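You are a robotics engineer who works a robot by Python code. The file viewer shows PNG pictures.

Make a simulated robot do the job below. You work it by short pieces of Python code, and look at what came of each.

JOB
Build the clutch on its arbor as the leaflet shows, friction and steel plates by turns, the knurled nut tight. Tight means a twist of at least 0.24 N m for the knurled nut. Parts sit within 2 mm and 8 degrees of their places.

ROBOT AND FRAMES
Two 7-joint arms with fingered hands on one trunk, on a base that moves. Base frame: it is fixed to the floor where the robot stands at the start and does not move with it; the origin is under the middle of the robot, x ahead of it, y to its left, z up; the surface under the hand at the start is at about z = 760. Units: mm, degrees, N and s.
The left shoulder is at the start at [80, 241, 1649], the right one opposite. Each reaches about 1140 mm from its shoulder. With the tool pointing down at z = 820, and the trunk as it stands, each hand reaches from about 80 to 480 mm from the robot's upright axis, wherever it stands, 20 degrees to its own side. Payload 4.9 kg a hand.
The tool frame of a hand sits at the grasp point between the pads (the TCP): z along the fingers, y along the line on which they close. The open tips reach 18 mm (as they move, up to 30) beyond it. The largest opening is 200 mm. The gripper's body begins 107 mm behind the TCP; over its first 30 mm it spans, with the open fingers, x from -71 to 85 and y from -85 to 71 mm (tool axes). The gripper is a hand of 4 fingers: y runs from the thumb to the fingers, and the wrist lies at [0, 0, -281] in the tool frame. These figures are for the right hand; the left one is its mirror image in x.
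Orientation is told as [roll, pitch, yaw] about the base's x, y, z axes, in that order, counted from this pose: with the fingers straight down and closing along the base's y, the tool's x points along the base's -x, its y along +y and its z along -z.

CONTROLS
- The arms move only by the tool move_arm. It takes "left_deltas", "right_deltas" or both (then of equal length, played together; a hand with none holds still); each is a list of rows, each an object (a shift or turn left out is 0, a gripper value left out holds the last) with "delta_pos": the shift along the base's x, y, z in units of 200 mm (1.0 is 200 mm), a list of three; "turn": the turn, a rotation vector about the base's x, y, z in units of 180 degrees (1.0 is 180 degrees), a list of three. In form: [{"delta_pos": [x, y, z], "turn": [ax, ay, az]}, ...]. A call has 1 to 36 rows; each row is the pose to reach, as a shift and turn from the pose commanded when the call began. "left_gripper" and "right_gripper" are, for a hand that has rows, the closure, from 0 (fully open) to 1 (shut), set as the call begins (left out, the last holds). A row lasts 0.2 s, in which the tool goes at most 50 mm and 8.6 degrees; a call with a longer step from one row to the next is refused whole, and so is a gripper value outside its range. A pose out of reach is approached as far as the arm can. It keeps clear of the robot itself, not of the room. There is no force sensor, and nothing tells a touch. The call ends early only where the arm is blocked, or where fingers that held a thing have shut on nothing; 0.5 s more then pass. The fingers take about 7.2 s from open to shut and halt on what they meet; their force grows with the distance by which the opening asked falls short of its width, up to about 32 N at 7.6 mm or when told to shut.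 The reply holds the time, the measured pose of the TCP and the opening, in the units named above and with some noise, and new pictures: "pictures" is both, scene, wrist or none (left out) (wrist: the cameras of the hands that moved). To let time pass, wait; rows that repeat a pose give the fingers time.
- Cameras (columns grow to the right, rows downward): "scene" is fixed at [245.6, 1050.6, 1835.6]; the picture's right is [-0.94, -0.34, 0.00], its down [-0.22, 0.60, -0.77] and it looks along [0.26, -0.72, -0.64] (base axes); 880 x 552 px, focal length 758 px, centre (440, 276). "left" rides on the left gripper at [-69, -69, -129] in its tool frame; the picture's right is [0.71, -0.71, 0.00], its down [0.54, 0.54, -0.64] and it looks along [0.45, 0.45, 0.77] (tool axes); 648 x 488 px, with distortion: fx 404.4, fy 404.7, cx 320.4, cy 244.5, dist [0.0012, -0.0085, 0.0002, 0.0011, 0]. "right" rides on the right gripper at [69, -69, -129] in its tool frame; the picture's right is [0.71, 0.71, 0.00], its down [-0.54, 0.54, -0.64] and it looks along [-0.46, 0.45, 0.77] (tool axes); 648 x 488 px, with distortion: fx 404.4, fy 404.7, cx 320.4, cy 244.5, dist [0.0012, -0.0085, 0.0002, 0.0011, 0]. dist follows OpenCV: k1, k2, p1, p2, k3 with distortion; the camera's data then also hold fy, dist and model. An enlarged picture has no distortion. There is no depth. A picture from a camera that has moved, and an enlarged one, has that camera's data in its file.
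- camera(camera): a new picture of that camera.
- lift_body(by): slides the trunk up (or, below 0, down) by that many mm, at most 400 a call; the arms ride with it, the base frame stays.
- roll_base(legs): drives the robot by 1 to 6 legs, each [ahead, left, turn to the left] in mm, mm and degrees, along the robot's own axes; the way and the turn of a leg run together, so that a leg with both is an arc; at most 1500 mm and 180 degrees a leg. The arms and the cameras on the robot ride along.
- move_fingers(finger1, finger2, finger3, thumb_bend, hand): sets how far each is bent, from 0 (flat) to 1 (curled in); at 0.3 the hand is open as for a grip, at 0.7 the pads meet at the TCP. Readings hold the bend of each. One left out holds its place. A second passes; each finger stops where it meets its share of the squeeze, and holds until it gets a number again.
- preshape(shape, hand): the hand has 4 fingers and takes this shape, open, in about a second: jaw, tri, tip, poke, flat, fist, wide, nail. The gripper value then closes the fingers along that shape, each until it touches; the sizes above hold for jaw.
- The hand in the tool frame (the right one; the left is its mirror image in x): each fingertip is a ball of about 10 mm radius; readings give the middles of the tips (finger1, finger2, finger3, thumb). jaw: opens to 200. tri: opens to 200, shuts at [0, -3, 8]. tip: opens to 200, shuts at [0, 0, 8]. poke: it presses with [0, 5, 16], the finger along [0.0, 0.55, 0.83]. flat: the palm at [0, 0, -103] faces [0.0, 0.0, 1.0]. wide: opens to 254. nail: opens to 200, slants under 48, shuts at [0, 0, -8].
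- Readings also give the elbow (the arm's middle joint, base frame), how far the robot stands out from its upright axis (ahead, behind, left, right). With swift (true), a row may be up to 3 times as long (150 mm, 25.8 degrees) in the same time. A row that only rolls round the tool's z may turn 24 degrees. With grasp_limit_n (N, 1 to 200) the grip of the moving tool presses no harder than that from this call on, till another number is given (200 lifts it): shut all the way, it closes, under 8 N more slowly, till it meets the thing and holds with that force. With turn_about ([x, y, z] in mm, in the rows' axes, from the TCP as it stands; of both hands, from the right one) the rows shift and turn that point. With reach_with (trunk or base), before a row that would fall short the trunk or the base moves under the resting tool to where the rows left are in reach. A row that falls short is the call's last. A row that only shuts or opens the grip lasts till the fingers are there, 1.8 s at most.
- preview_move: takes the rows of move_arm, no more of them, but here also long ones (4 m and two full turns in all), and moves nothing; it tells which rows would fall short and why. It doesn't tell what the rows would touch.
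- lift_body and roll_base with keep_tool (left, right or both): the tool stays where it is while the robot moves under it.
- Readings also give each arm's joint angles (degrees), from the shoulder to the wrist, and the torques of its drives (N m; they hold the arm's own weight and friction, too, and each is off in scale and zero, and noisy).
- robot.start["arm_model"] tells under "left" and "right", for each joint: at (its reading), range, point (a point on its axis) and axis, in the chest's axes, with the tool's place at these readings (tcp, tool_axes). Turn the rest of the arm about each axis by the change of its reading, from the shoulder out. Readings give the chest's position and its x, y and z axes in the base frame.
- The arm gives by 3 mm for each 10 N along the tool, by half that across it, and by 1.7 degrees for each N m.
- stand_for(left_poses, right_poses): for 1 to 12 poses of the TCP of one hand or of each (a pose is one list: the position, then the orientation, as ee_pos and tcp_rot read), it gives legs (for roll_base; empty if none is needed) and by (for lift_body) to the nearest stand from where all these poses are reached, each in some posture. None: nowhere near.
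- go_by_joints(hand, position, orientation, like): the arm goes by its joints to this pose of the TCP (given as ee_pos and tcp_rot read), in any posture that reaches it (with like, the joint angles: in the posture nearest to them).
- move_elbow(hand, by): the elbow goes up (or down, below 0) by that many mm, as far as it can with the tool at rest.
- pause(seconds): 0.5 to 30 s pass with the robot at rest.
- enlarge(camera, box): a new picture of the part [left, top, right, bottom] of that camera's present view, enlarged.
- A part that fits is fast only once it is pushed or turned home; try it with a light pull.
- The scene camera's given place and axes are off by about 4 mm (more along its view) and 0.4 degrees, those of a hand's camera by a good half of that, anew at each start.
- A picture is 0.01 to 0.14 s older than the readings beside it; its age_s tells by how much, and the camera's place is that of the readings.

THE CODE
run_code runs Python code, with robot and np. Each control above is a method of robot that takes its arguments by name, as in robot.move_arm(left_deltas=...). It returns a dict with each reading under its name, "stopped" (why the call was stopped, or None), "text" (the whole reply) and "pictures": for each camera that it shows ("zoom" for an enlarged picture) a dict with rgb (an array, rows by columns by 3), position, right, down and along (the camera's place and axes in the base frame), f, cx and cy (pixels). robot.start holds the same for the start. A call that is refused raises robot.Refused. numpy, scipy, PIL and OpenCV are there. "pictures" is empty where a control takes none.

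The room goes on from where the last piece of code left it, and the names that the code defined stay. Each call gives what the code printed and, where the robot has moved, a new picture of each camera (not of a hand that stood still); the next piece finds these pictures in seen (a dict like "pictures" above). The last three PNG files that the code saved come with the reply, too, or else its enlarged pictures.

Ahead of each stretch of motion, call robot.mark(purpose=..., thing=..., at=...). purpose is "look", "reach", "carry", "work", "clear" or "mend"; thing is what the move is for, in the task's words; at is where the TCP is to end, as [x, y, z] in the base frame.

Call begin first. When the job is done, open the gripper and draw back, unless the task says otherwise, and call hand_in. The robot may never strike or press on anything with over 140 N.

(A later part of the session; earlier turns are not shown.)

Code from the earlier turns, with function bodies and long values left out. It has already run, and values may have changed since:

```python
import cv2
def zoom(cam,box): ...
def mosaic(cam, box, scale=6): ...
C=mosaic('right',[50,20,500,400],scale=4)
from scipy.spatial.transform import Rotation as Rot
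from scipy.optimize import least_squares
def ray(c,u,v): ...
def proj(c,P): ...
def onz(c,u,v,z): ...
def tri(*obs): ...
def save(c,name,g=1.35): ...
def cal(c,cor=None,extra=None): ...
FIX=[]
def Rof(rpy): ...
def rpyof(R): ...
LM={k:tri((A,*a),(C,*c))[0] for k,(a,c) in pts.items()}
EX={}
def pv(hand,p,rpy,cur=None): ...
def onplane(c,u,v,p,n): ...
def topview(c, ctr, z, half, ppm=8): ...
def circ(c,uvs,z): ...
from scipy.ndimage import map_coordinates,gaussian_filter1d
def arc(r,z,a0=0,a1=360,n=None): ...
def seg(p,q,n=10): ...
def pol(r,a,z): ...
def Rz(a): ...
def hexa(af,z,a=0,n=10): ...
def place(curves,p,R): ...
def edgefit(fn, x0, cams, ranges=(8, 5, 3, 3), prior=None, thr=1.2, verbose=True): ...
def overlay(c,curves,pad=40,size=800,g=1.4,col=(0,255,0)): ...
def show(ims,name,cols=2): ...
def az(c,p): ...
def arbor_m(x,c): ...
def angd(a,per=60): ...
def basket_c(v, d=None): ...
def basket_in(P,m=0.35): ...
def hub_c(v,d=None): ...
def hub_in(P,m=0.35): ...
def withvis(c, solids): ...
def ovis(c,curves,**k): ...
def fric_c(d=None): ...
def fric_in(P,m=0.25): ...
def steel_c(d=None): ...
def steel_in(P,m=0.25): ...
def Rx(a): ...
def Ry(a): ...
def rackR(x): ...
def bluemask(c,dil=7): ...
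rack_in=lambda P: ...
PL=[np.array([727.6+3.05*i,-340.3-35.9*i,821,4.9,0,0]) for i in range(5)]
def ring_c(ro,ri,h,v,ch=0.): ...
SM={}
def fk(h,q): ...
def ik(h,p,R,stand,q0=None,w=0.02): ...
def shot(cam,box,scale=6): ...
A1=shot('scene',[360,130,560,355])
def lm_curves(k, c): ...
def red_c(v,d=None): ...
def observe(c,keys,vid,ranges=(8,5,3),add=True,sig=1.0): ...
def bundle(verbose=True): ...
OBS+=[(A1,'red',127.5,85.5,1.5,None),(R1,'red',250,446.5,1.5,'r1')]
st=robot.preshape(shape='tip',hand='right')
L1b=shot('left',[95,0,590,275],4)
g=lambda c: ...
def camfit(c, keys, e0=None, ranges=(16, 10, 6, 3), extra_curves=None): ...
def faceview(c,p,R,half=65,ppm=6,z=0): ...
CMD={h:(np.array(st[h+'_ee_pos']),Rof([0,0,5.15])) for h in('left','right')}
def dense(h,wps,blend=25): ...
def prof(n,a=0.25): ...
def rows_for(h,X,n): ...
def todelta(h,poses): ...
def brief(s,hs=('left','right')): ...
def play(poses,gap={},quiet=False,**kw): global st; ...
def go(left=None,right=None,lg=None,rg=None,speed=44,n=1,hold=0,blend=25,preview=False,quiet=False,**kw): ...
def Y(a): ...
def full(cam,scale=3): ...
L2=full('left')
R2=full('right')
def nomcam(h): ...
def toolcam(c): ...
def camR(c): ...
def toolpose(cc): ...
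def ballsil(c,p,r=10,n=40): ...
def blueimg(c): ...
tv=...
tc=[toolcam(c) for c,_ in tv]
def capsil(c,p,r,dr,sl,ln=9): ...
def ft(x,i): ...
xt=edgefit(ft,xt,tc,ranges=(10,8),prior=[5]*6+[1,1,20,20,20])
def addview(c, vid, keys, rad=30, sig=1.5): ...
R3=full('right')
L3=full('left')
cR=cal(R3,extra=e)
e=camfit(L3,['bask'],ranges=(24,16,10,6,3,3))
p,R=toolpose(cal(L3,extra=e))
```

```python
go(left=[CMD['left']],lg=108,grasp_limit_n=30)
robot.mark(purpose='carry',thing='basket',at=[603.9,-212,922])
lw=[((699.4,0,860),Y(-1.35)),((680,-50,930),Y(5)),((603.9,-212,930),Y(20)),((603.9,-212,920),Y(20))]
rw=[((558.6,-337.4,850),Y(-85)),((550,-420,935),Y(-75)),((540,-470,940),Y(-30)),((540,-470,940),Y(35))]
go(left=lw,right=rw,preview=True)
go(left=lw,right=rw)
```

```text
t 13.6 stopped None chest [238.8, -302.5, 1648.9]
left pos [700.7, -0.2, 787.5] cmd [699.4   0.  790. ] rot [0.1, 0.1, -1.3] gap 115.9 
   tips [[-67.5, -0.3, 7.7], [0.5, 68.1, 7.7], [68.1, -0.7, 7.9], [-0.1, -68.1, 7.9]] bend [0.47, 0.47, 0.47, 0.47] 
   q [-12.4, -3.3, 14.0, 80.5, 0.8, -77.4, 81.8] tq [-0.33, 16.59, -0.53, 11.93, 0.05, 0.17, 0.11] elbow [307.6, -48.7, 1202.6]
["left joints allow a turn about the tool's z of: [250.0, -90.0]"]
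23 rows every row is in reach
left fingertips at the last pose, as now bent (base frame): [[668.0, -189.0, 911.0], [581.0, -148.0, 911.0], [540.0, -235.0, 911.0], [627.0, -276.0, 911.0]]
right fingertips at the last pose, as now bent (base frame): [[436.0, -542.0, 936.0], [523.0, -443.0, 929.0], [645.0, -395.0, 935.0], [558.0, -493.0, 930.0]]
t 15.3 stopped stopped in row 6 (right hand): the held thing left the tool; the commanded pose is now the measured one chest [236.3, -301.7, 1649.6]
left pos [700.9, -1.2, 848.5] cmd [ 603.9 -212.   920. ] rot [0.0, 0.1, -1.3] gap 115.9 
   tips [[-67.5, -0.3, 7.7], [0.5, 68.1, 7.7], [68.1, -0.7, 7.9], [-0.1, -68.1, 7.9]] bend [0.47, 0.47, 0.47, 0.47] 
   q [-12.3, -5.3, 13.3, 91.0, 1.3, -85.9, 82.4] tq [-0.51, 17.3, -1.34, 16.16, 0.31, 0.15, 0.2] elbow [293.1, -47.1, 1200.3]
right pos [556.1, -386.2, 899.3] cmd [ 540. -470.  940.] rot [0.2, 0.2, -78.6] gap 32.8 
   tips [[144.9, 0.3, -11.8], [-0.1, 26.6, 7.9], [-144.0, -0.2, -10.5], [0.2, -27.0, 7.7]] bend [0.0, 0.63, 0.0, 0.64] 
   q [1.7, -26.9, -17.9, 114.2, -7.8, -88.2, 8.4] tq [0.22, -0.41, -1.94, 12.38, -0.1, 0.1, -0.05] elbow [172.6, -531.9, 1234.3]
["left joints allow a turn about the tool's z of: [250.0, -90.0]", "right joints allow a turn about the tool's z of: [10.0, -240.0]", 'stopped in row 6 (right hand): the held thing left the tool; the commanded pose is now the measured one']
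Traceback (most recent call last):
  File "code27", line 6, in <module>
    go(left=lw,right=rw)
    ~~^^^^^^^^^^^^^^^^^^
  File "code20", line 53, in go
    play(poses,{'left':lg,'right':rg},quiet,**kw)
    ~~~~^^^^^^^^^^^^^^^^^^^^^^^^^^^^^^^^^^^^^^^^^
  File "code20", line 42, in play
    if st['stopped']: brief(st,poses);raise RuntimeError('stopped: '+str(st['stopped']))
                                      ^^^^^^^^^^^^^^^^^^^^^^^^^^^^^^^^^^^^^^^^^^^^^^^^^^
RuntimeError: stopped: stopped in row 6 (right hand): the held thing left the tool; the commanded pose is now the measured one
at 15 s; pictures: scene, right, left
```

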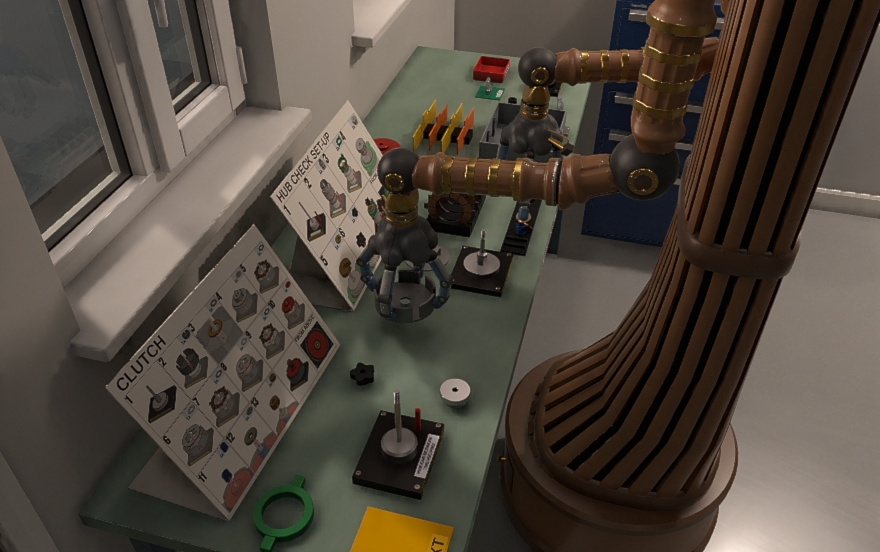

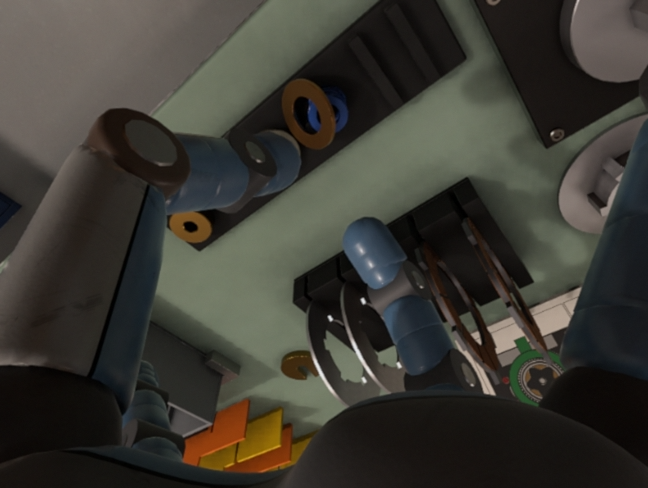

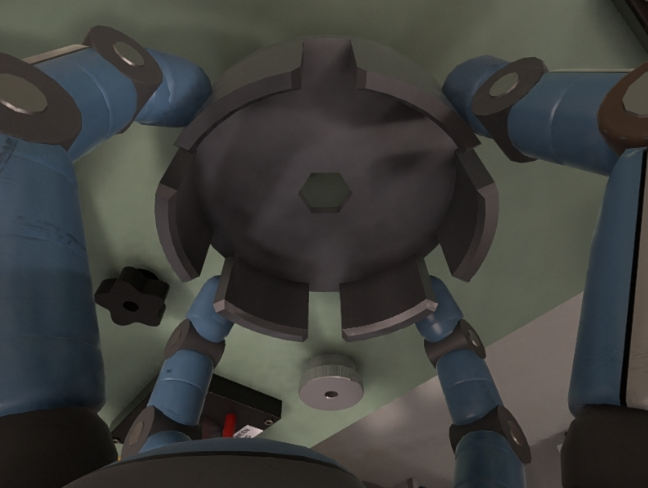

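```python
for h in CMD: CMD[h]=(np.array(st[h+'_ee_pos']),Rof(st[h+'_tcp_rot']))
R4=shot('right',[160,0,480,260],5);L4=full('left');A2=shot('scene',[470,180,570,270]);A3=shot('scene',[350,230,470,335])
save(R4,'a.png',1.8);save(L4,'b.png',1.6)
show([cv2.resize(np.clip(a['rgb']*1.7,0,255).astype(np.uint8),(950,850),interpolation=cv2.INTER_CUBIC) for a in(A2,A3)],'c.png')
```

```text
at 15 s; pictures: a.png, b.png, c.png
```

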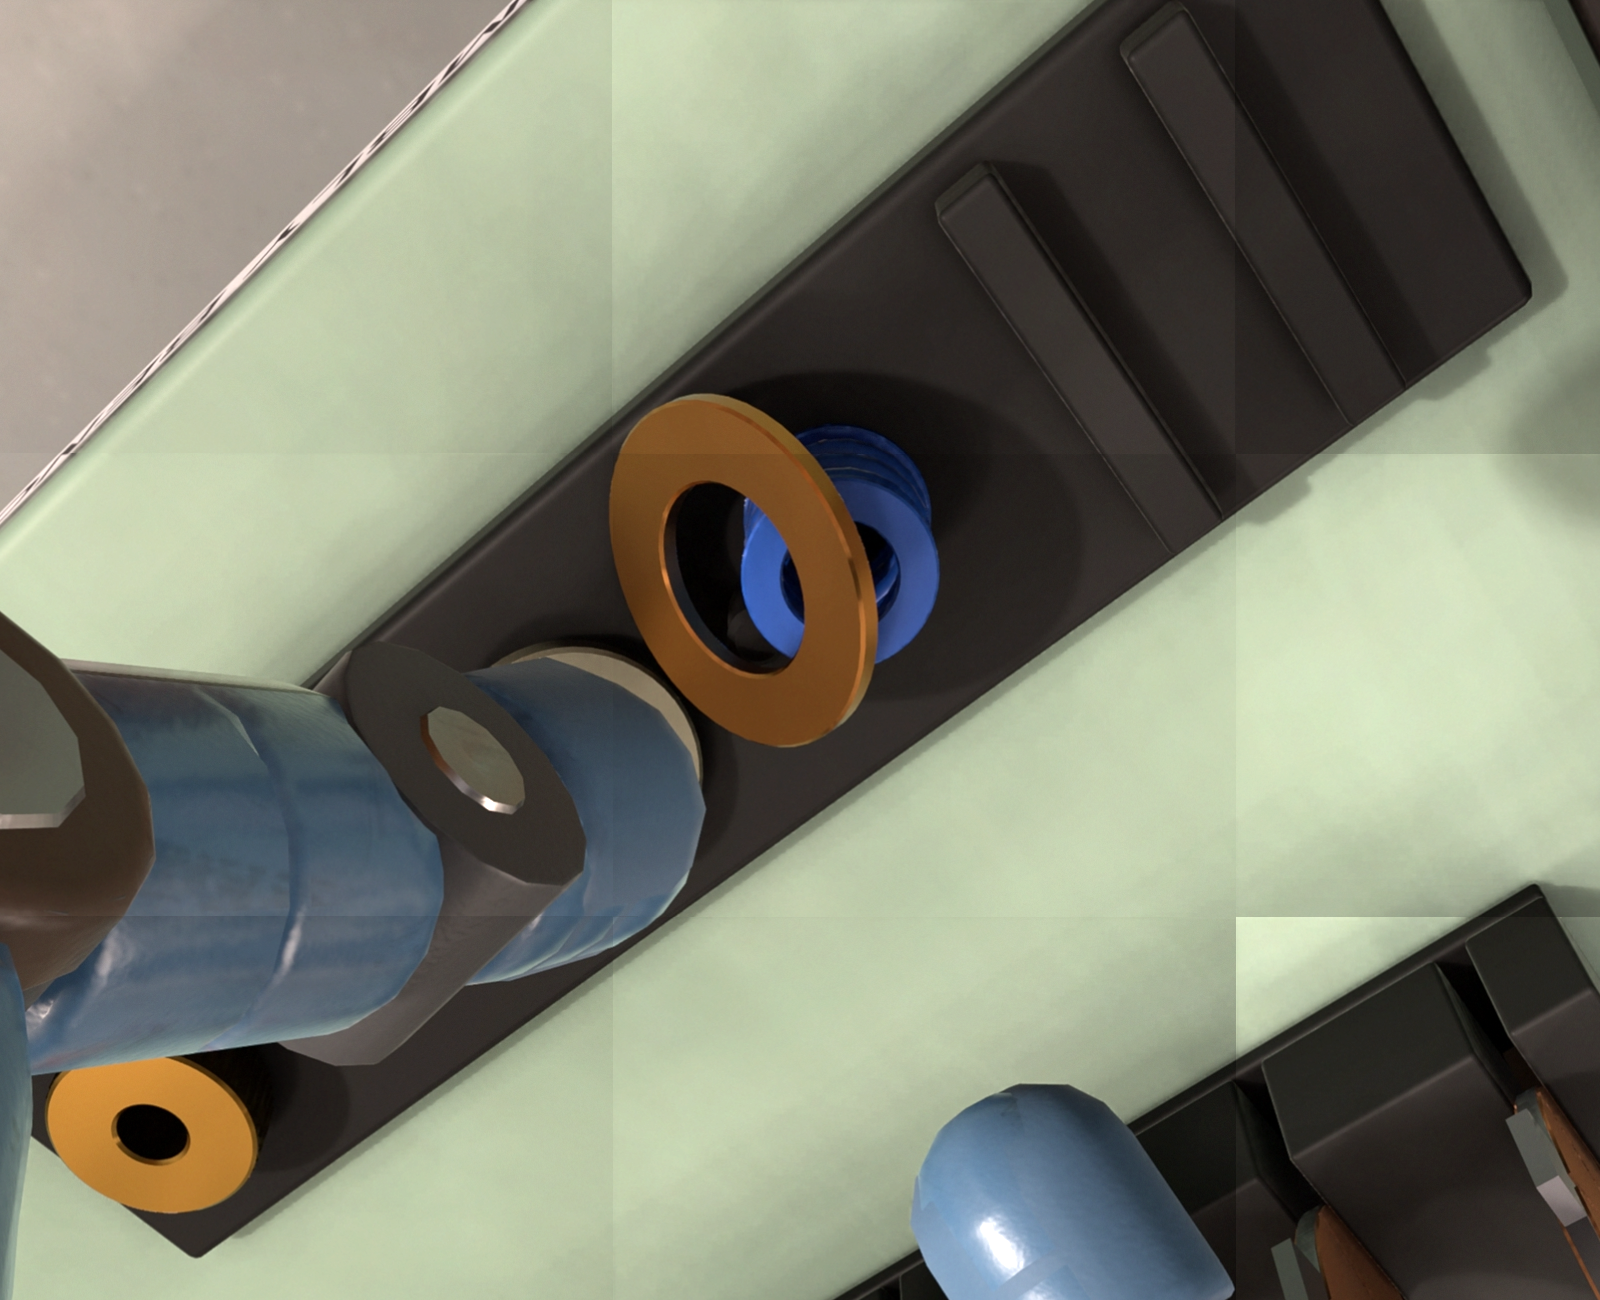

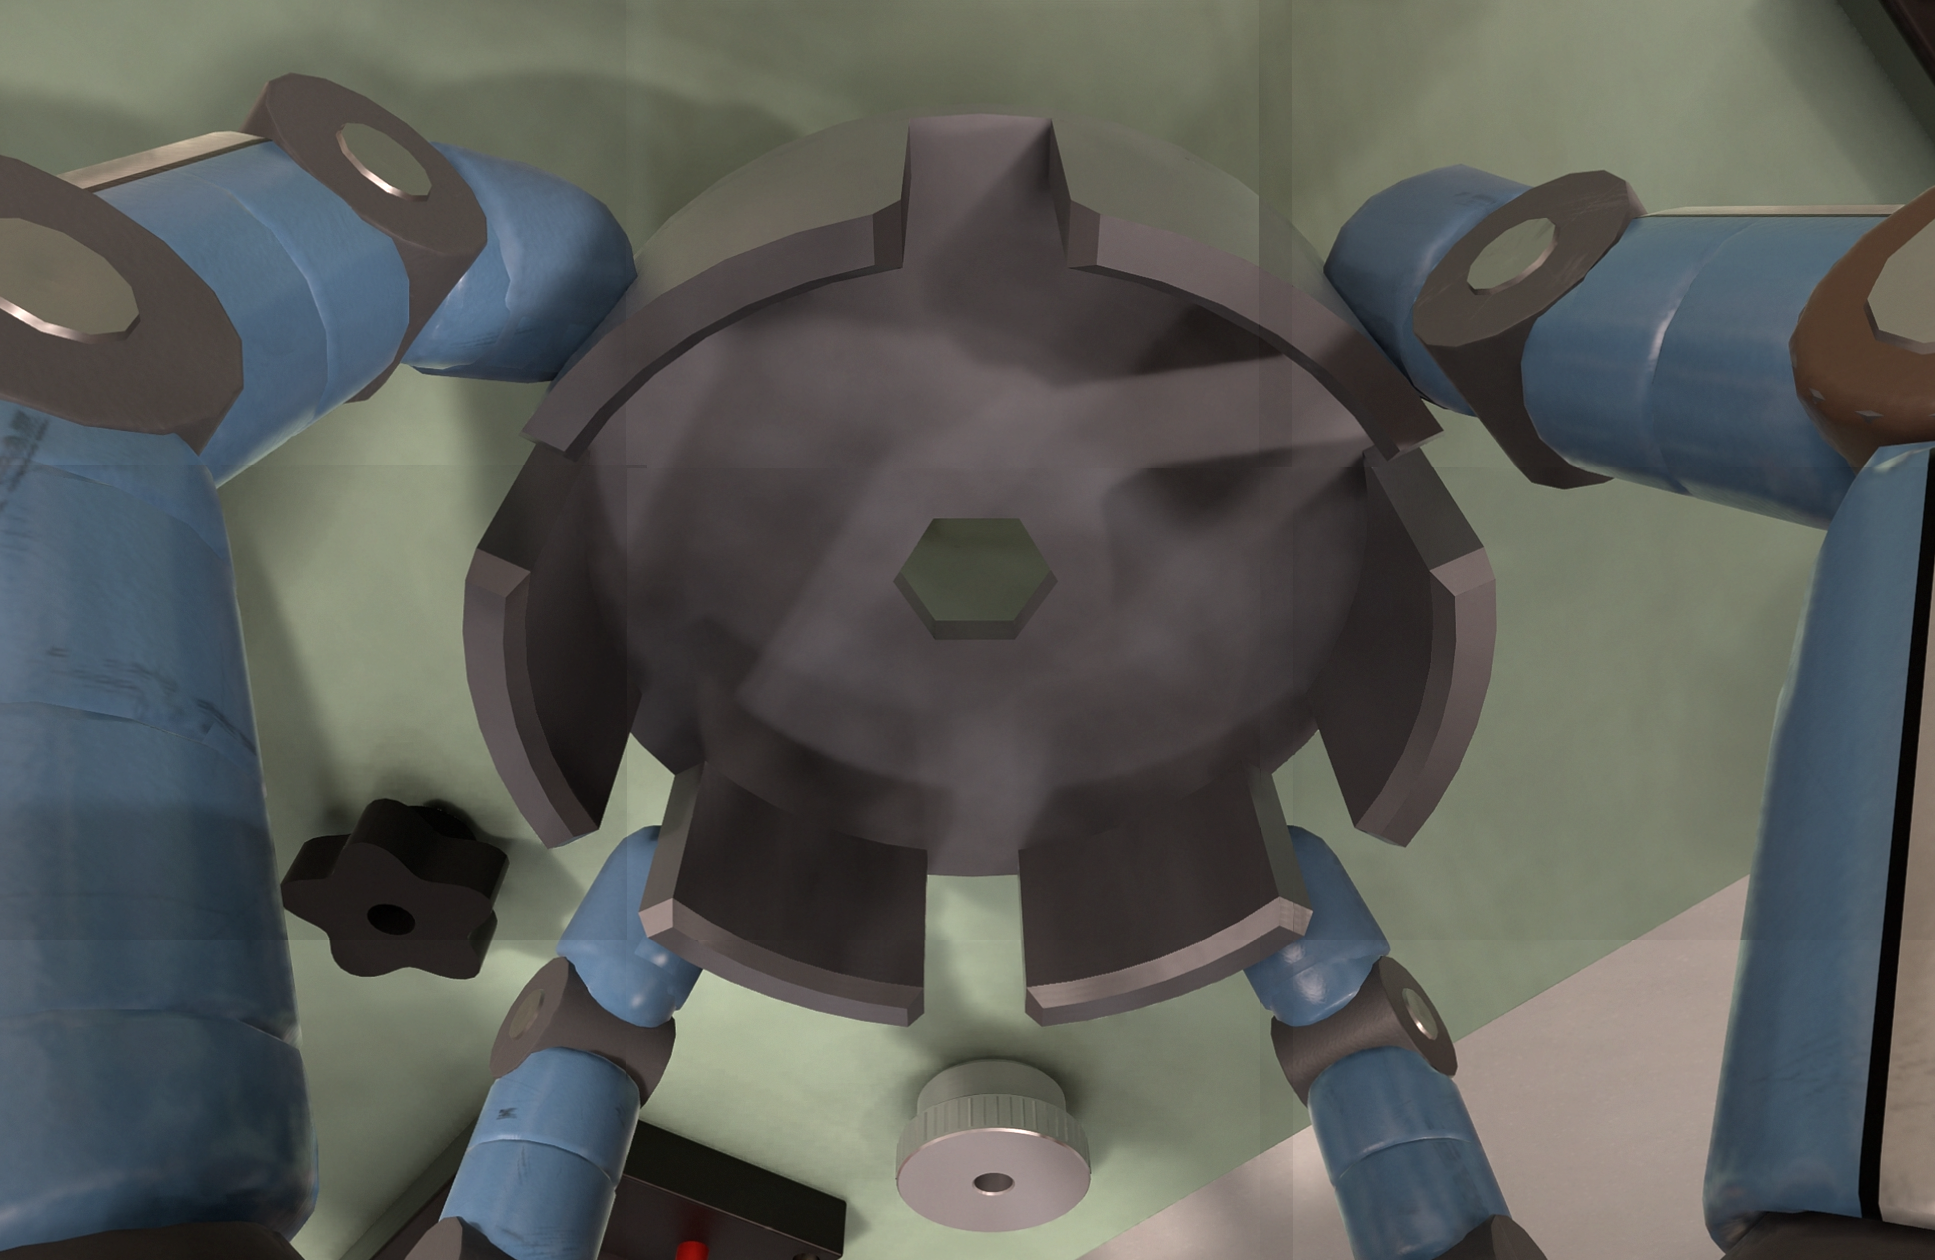

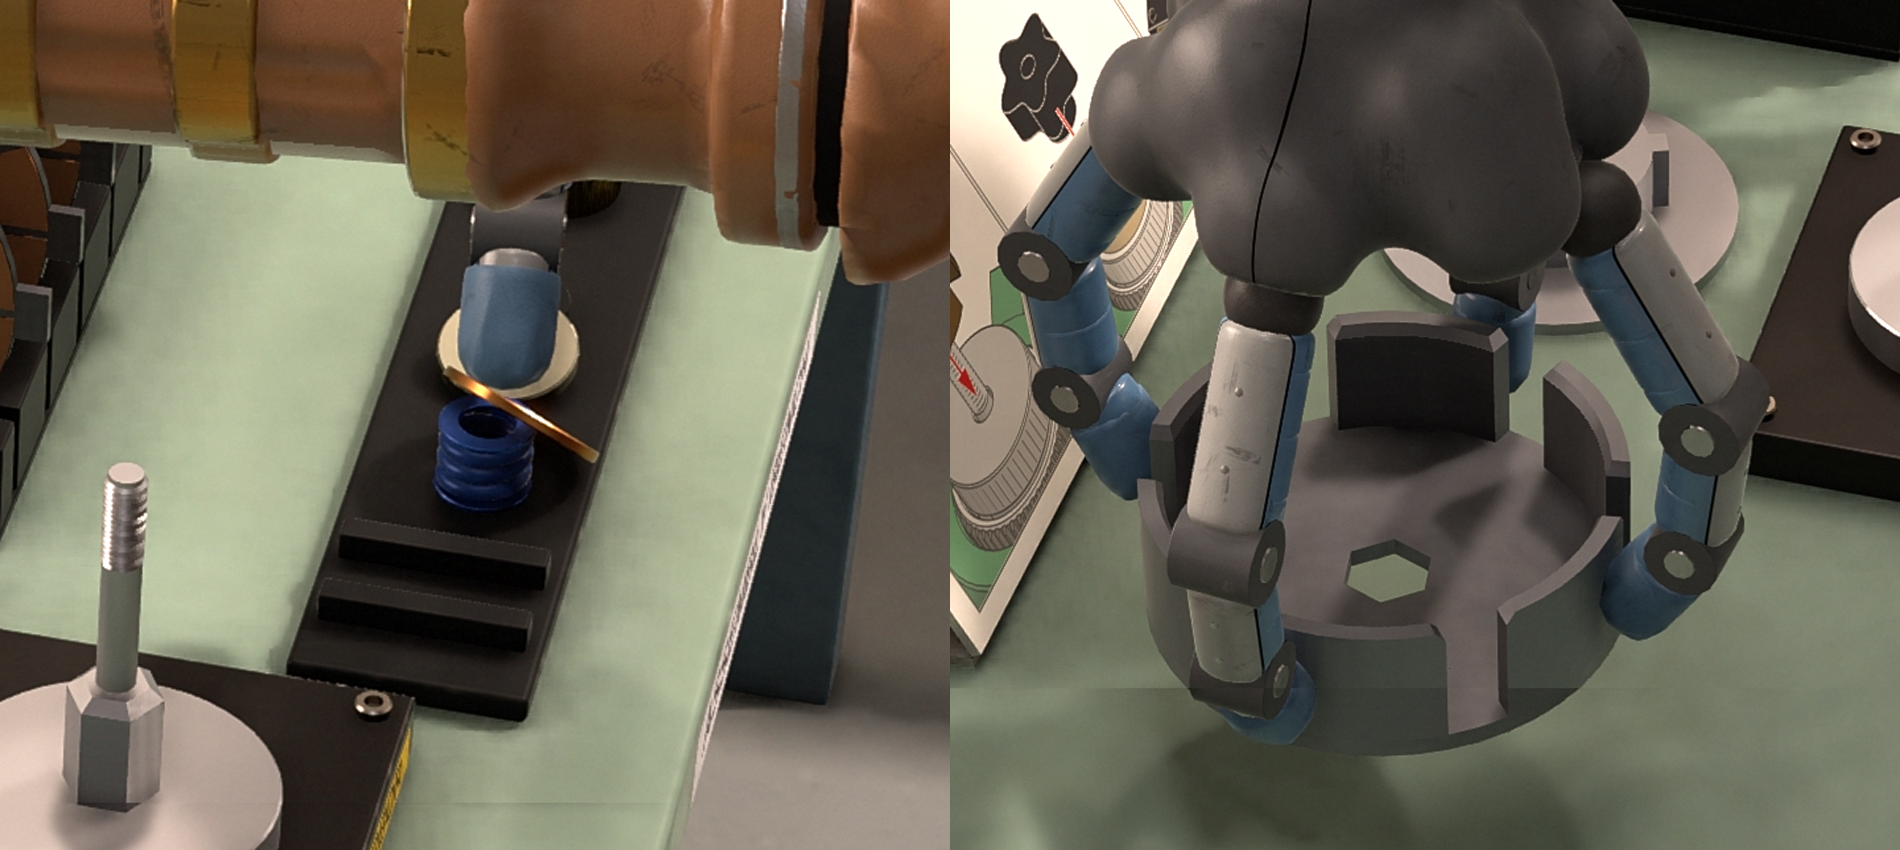

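```python
R4f=full('right')
e=camfit(R4f,['s1','disc','nut','hub','p0','p3','p4'],ranges=(24,16,10,6,3));cR=cal(R4,extra=e);p,R=toolpose(cR);print(p,rpyof(R))
cams=[cR,cal(A2)]
p0,r=tri((cR,738,572),(cams[1],522*600/950,413*540/850));print(p0,r)
f=lambda x,i:place([arc(r,z,0,360,60) for r in(22,12) for z in([1.5] if i==0 else [1.5,-1.5])],x[:3],Rx(x[3])@Ry(x[4]))
uv=np.array([(700,397),(610,520),(660,668),(785,745),(866,600),(800,450)])
def rs(x):
    Rm=Rx(x[0])@Ry(x[1]);return [np.linalg.norm(onplane(cR,*q,p0+1.5*Rm[:,2],Rm[:,2])-p0)-22 for q in uv]
t0=least_squares(rs,[30,-20]).x;print(t0)
xw=edgefit(f,[*p0,*t0],cams,ranges=(12,6,3))
ims=[overlay(c,f(xw,i),size=600,g=2) for i,c in enumerate(cams)]
Rm=Rx(xw[3])@Ry(xw[4]);print('normal',Rm[:,2],np.degrees(np.arccos(Rm[2,2])))
q=place([arc(22,-1.5)],xw[:3],Rm)[0];print('lowest',q[q[:,2].argmin()],'highest',q[q[:,2].argmax()])
f=lambda x,i:place(ring_c(*SM['spr'][3:],az(cams[i],LM['spr'])),x[:3],0)
x=edgefit(f,LM['spr'],cams,ranges=(16,8,4,3));print(x-LM['spr'])
ims+=[overlay(c,f(x,i),size=600,g=2) for i,c in enumerate(cams)]
show(ims,'a.png')
R5=shot('right',[160,0,480,260],5);print(np.abs(R5['rgb'].astype(float)-R4['rgb']).mean(),R5['age_s'])
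t=toolcam(L4);show([overlay(t,[ballsil(t,q) for q in st['left_fingertips']],size=1200)],'b.png',1)
```

```text
fit [ 0.    0.09 -0.01  0.33  0.03  0.36] n [974] med 0.58
[ 556.45 -387.91  901.8 ] [ -0.9    0.29 -78.62]
[ 554.9  -397.99  784.42] [array([ 0.19, -0.  ,  0.06]), array([-0.19,  0.  , -0.06])]
[ 36.93 -19.56]
fit [ 555.34 -398.13  784.18   38.45  -17.96] n [116, 232] med 0.5
normal [-0.31 -0.59  0.74] 41.841844109891525
lowest [ 548.52 -411.93  768.39] highest [ 563.54 -382.79  797.74]
fit [ 561.11 -386.75  787.7 ] n [116, 154] med 0.43
[ 0.64 -1.27 -1.13]
2.6652759615384616 0.096
at 15 s; pictures: a.png, b.png
```

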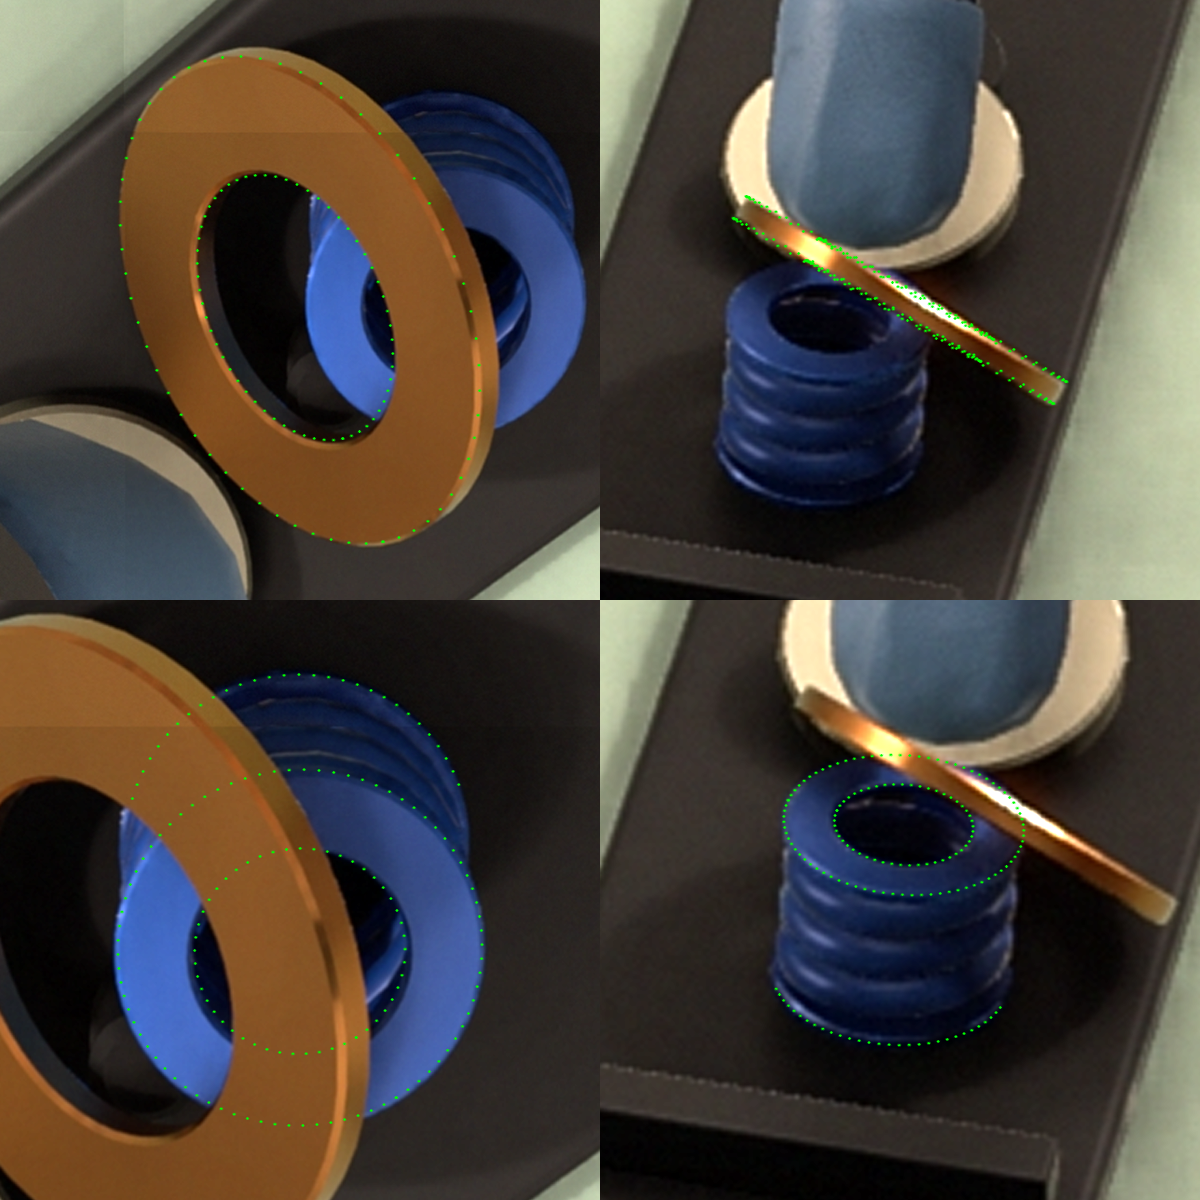

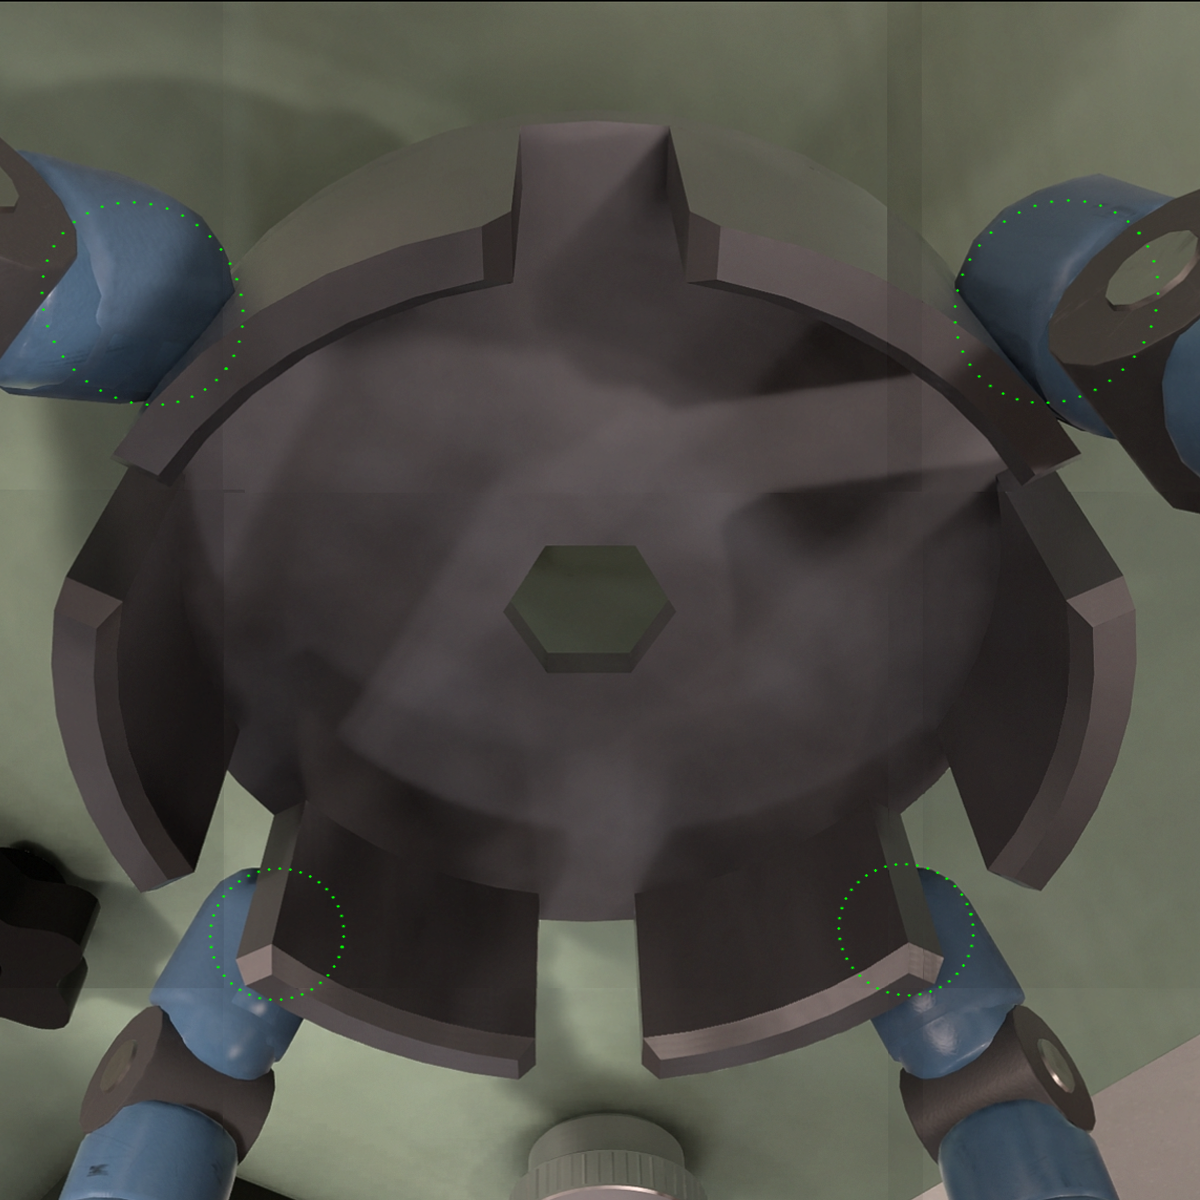

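```python
def base_c():
    # top outline of the arbor's base plate
    c=LM['disc'].copy();c[2]=BP[2];a,b=BP[:2];q=[(a,b,0),(-a,b,0),(-a,-b,0),(a,-b,0)]
    return place([seg(q[i],q[(i+1)%4],50) for i in range(4)],c,BP[3])
def camfit(c,keys,e0=None,ranges=(24,14,8,4,3),extra_curves=None,solids=(),rs=0.012,verbose=True):
    e=np.zeros(6) if e0 is None else np.array(e0,float)
    for rg in ranges:
        cc=cal(c,extra=e);cs=[];sol=list(solids)
        for k in keys:
            a,b=lm_curves(k,cc);cs+=place(a,LM[k],0);sol+=b
        if extra_curves: cs+=extra_curves
        c0=cal(c)
        if sol:
            vv=withvis(cc,sol)['vis'](np.concatenate([q[1:-1] for q in cs]));c0['vis']=lambda P:vv
        if 'spr' not in keys: c0['mask']=bluemask(cc)
        p=c0['position'];ee=e.copy()
        e=edgefit2(lambda x,i:[(q-p-x[3:])@Rot.from_rotvec(np.radians(x[:3])).as_matrix()+p for q in cs],e,np.zeros(6),[rs]*3+[2]*3,[c0],(rg,),verbose and rg==ranges[-1])
    return e
def edgefit2(fn,x0,xp,prior,cams,ranges,verbose=True):
    # edgefit that starts at x0 with a prior at xp
    return edgefit(fn,x0,cams,ranges=ranges,prior=prior,verbose=verbose,xp=xp)
import inspect
def edgefit(fn,x0,cams,ranges=(8,5,3,3),prior=None,thr=1.2,verbose=True,xp=None):
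    x=np.array(x0,float);xp=np.array(x0 if xp is None else xp,float)
    ims=[cv2.GaussianBlur(np.sqrt(c['rgb'].astype(np.float32))*16,(0,0),0.9) for c in cams]
    def mids(x,i):
        cs=fn(x,i);return np.concatenate([c[1:-1] for c in cs]),np.concatenate([c[2:]-c[:-2] for c in cs])
    for rg in ranges:
        T=[]
        for i,c in enumerate(cams):
            P,t=mids(x,i);uv=proj(c,P);tt=proj(c,P+0.01*t)-uv;tt/=np.linalg.norm(tt,axis=1)[:,None]+1e-12
            nn=np.stack([-tt[:,1],tt[:,0]],1);rr=max(2.5,rg*c.get('rs',1));ss=np.arange(-rr-1,rr+1.01,0.25)
            pr=np.zeros((len(uv),len(ss),3))
            for o in(-1.5,0,1.5):
                q=uv[:,None]+nn[:,None]*ss[None,:,None]+o*tt[:,None]-0.5
                pr+=np.stack([map_coordinates(ims[i][...,k],[q[...,1],q[...,0]],order=1,mode='nearest') for k in range(3)],-1)/3
            g=np.linalg.norm(gaussian_filter1d(pr,2,axis=1,order=1),axis=2)*4
            gw=g*np.exp(-0.5*(ss/(rr*1.0))**2)
            lm=np.zeros_like(g,bool);lm[:,1:-1]=(g[:,1:-1]>=g[:,:-2])&(g[:,1:-1]>=g[:,2:]);lm[:,:4]=0;lm[:,-4:]=0
            j=np.argmax(gw*lm,1);ar=np.arange(len(j));H,W=c['rgb'].shape[:2]
            ok=lm[ar,j]&(g[ar,j]>thr)&(uv[:,0]>3)&(uv[:,1]>3)&(uv[:,0]<W-3)&(uv[:,1]<H-3)
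            if 'mask' in c: ok&=~c['mask'][np.clip(uv[:,1].astype(int),0,H-1),np.clip(uv[:,0].astype(int),0,W-1)]
            if 'vis' in c: ok&=c['vis'](P)
            T.append((ok,uv+nn*ss[j][:,None],nn,np.clip(g[ar,j]/6,0.3,1)))
        def res(x):
            r=[(((proj(c,mids(x,i)[0])-T[i][1])*T[i][2]).sum(1)*T[i][3])[T[i][0]] for i,c in enumerate(cams)]
            r=np.concatenate(r);k=max(0.8,rg/4)
            r=np.sign(r)*k*np.sqrt(np.log1p((r/k)**2))
            return np.concatenate([r,(x-xp)/(np.array(prior) if prior is not None else 20)])
        s=least_squares(res,x);x=s.x
    if verbose: print('fit',x,'n',[int(t[0].sum()) for t in T],'med',round(float(np.median(np.abs(s.fun))),2))
    return x
for ks in(['s1','disc','nut','hub'],['s1','disc','nut','hub','spr']):
    e=camfit(R4f,ks);cR=cal(R4,extra=e);p,R=toolpose(cR);print(p,rpyof(R))
pR=p
cams=[cR,cal(A2)]
f=lambda x,i:place([arc(r,z,0,360,60) for r in(21.8,12.2) for z in([1.5] if i==0 else [1.4,-1.4])],x[:3],Rx(x[3])@Ry(x[4]))
xw=edgefit(f,xw,cams,ranges=(12,6,3))
f=lambda x,i:place(ring_c(*SM['spr'][3:],az(cams[i],LM['spr'])),x[:3],0)
x=edgefit(f,LM['spr'],cams,ranges=(16,8,4,3));print(x-LM['spr'])
cc=cal(R4f,extra=e);cs=[]
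for k in['s1','disc','nut','hub','p0','p1','p2','p3','p4']: cs+=place(lm_curves(k,cc)[0],LM[k],0)
show([overlay(cc,cs,size=1600,g=2)],'a.png',1)
```

```text
fit [ 0.03 -0.01 -0.07  0.64 -1.2   0.02] n [465] med 0.57
[ 555.18 -387.85  899.65] [ -0.01   0.3  -78.65]
fit [ 0.02 -0.01 -0.1   0.63 -0.95 -0.08] n [595] med 0.65
[ 555.15 -387.65  899.56] [ -0.     0.29 -78.68]
fit [ 554.97 -396.68  785.11   39.06  -18.13] n [116, 232] med 0.53
fit [ 560.79 -385.7   788.44] n [115, 154] med 0.43
[ 0.31 -0.23 -0.39]
at 15 s; pictures: a.png
```

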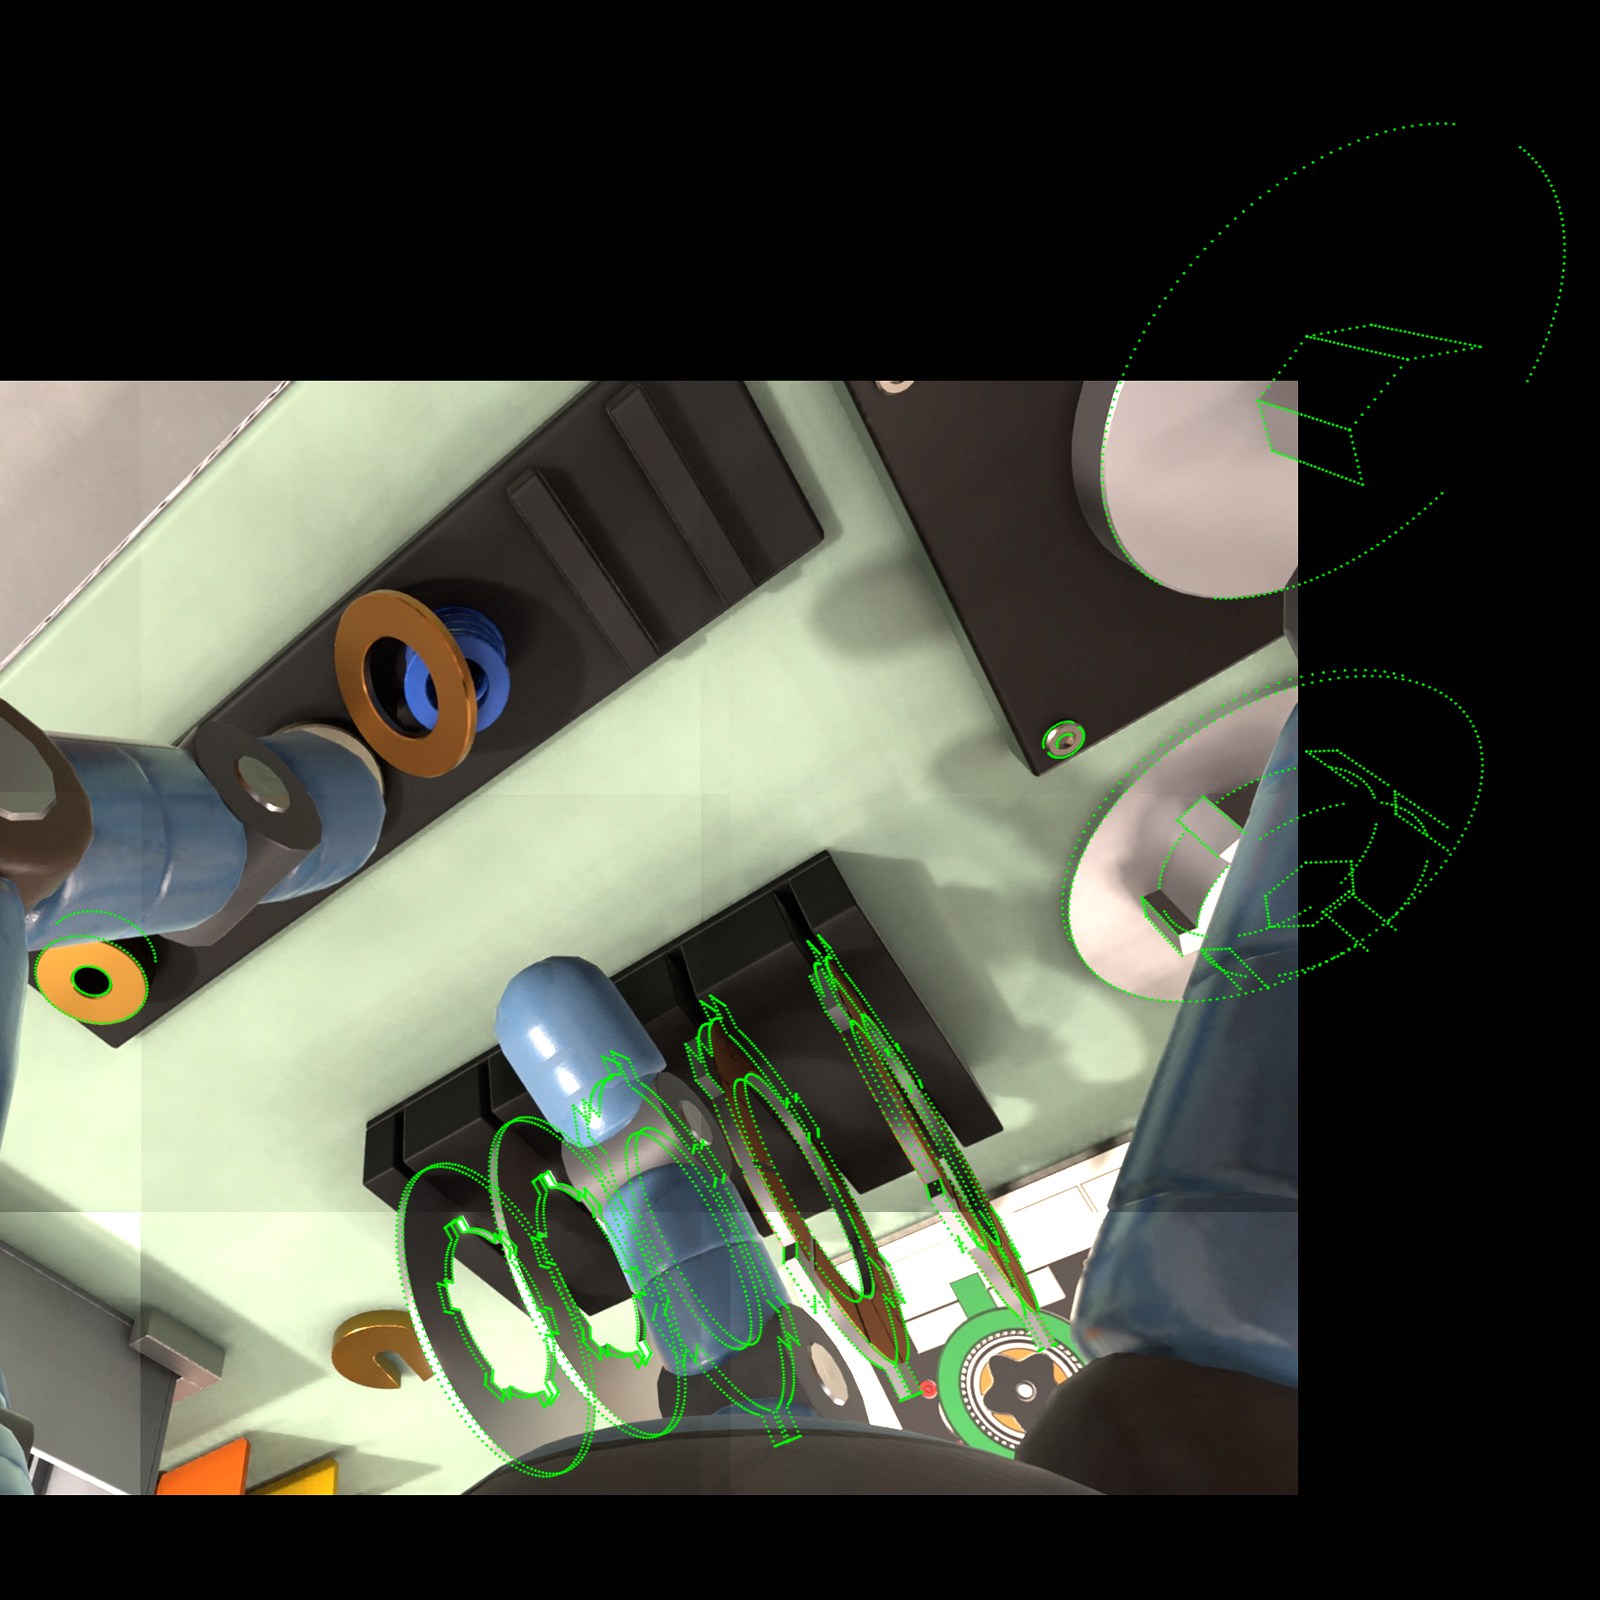

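```python
CMD['right']=(pR,CMD['right'][1])
W0=xw[:3].copy();RW=Rx(xw[3])@Ry(xw[4])
robot.mark(purpose='mend',thing='thrust washer',at=[555,-396.7,793])
rw=[((555,-396.7,900),Y(45)),((555,-396.7,860),Y(62.6)),((555,-396.7,812),Y(62.6))]
go(right=rw,preview=True)
go(right=rw,rg=54)
R5=full('right')
wc=place([arc(r,1.5,0,360,80) for r in(21.8,12.2)],W0,RW)
e=camfit(R5,['s1','s2','wash','disc'],extra_curves=wc);cR=cal(R5,extra=e);p,R=toolpose(cR);print(p,rpyof(R))
show([overlay(cR,wc+place(lm_curves('wash',cR)[0],LM['wash'],0),size=900,pad=200,g=2)],'a.png',1)
```

```text
25 rows every row is in reach
right fingertips at the last pose, as now bent (base frame): [[488.0, -525.0, 824.0], [532.0, -385.0, 804.0], [622.0, -269.0, 823.0], [579.0, -409.0, 804.0]]
t 20.8 stopped None chest [237.3, -302.1, 1649.3]
right pos [555.0, -397.4, 812.7] cmd [ 555.  -396.7  812. ] rot [-0.1, 0.1, 62.5] gap 52.3 
   tips [[145.5, 0.3, -13.2], [-0.6, 35.5, 7.9], [-145.9, -0.1, -14.1], [0.2, -36.9, 7.7]] bend [0.0, 0.59, 0.0, 0.6] 
   q [-39.2, -23.2, 6.7, 100.7, 2.6, -77.6, -114.8] tq [0.55, 1.93, -0.04, 11.55, -0.13, 0.12, -0.01] elbow [241.4, -634.9, 1223.8]
["right joints allow a turn about the tool's z of: [160.0, -90.0]"]
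fit [-0.01  0.   -0.02 -0.16 -0.38 -0.11] n [508] med 0.73
[ 555.75 -397.44  813.74] [-0.15  0.22 62.37]
at 21 s; pictures: scene, right, a.png
```

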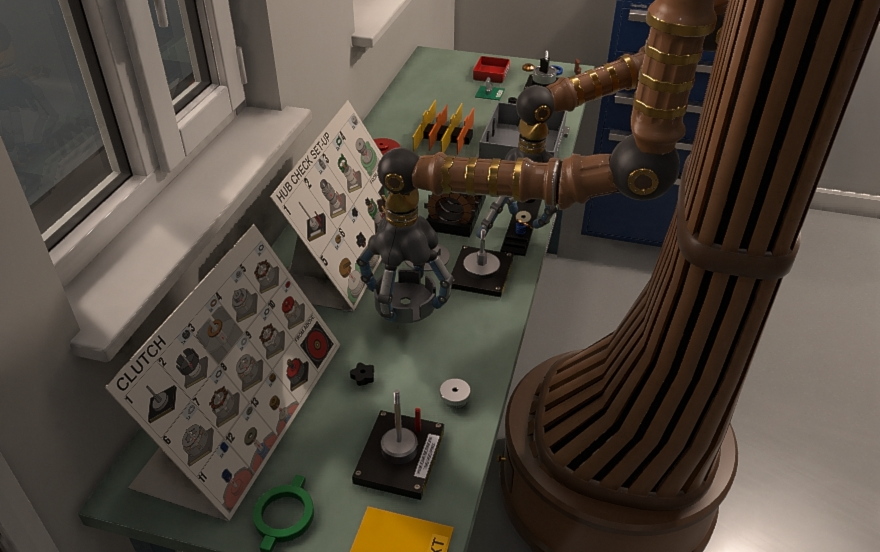

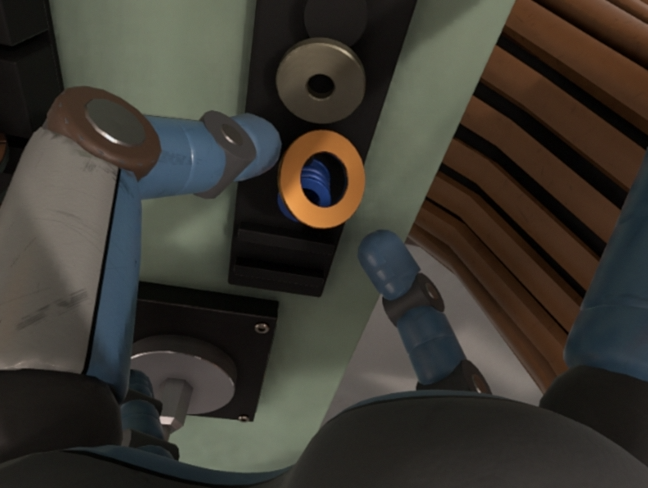

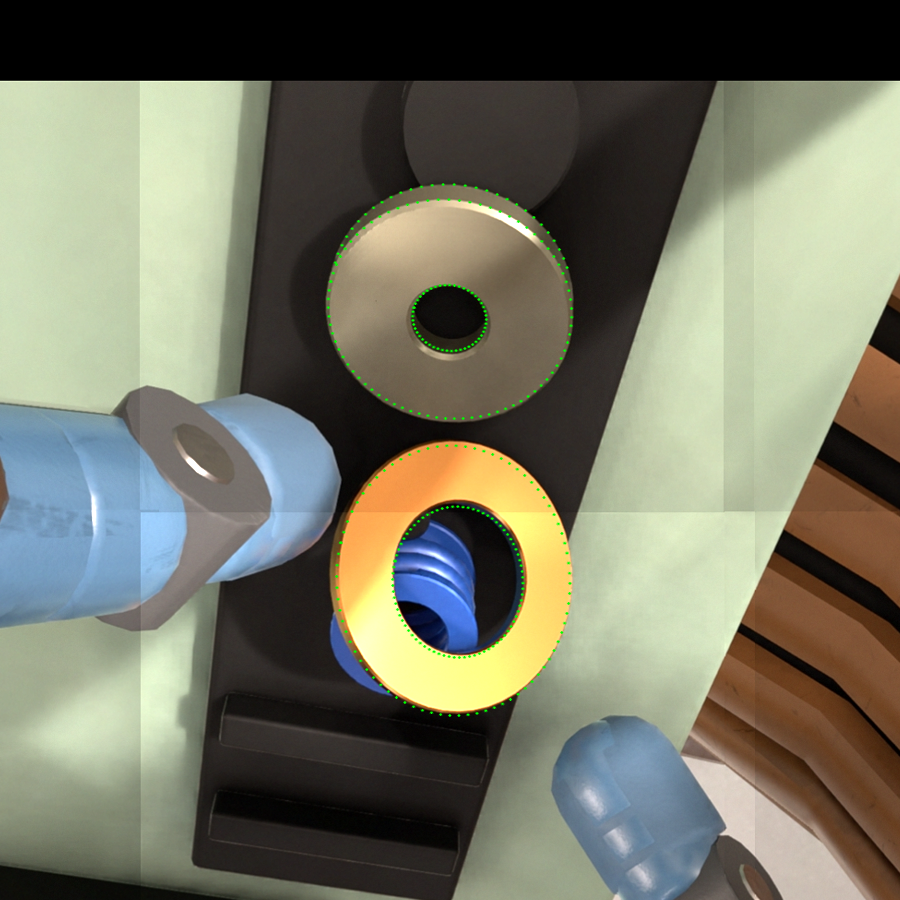

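```python
e=camfit(R5,['s1','s2','wash','disc']);cR5=cal(R5,extra=e);print(toolpose(cR5)[0])
cams=[cR5,cal(A2),cal(R4,extra=camfit(R4f,['s1','disc','nut','hub','spr']))]
f=lambda x,i:place([arc(r,z,0,360,60) for r in(21.8,12.2) for z in([1.5] if i!=1 else [1.4,-1.4])],x[:3],Rx(x[3])@Ry(x[4]))
xw=edgefit(f,xw,cams,ranges=(12,6,3));W0=xw[:3].copy();RW=Rx(xw[3])@Ry(xw[4])
go(right=[(W0+[0,0,7.6],Y(62.6))],speed=10,hold=1)
def ring_in_hand(h,c,p0,R0_,ro,ri,zt,ranges=(24,12,6,3)):
    t=toolcam(c);t['mask']=bluemask(t)
    f=lambda x,i:place([arc(r,zt,0,360,90) for r in(ro,ri)],x[:3],R0_@Rx(x[3])@Ry(x[4]))
    x=edgefit(f,[*p0,0,0],[t],ranges=ranges,verbose=False);R=R0_@Rx(x[3])@Ry(x[4])
    print('in hand',x[:3],'normal',R[:,2]);return x[:3],R,overlay(t,f(x,0),size=700,pad=120,g=1.6)
R6=shot('right',[220,120,440,320],4)
pw,Rw,im=ring_in_hand('right',R6,[0,0,7.6],Y(62.6).T@RW,21.8,12.2,1.5);show([im],'a.png',1)
```

```text
fit [ 0.   -0.   -0.02 -0.16 -0.4  -0.29] n [428] med 0.66
[ 555.75 -397.43  813.59]
fit [ 0.02 -0.01 -0.1   0.63 -0.95 -0.08] n [595] med 0.65
fit [ 554.93 -396.94  784.61   39.17  -18.5 ] n [113, 232, 116] med 0.7
t 21.5 stopped None chest [237.3, -302.2, 1649.3]
right pos [554.7, -396.7, 792.6] cmd [ 554.93 -396.94  792.21] rot [-0.1, 0.1, 62.5] gap 52.3 
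   tips [[145.5, 0.3, -13.2], [-0.6, 35.5, 7.9], [-145.9, -0.1, -14.1], [0.2, -36.9, 7.7]] bend [0.0, 0.59, 0.0, 0.6] 
   q [-39.3, -22.4, 6.6, 97.2, 2.5, -74.9, -114.7] tq [0.18, 1.92, 0.18, 11.45, -0.24, -0.09, 0.05] elbow [243.0, -631.4, 1219.8]
["right joints allow a turn about the tool's z of: [170.0, -90.0]"]
in hand [-0.32 -0.07  8.81] normal [ 0.68 -0.   -0.73]
at 22 s; pictures: scene, right, a.png
```

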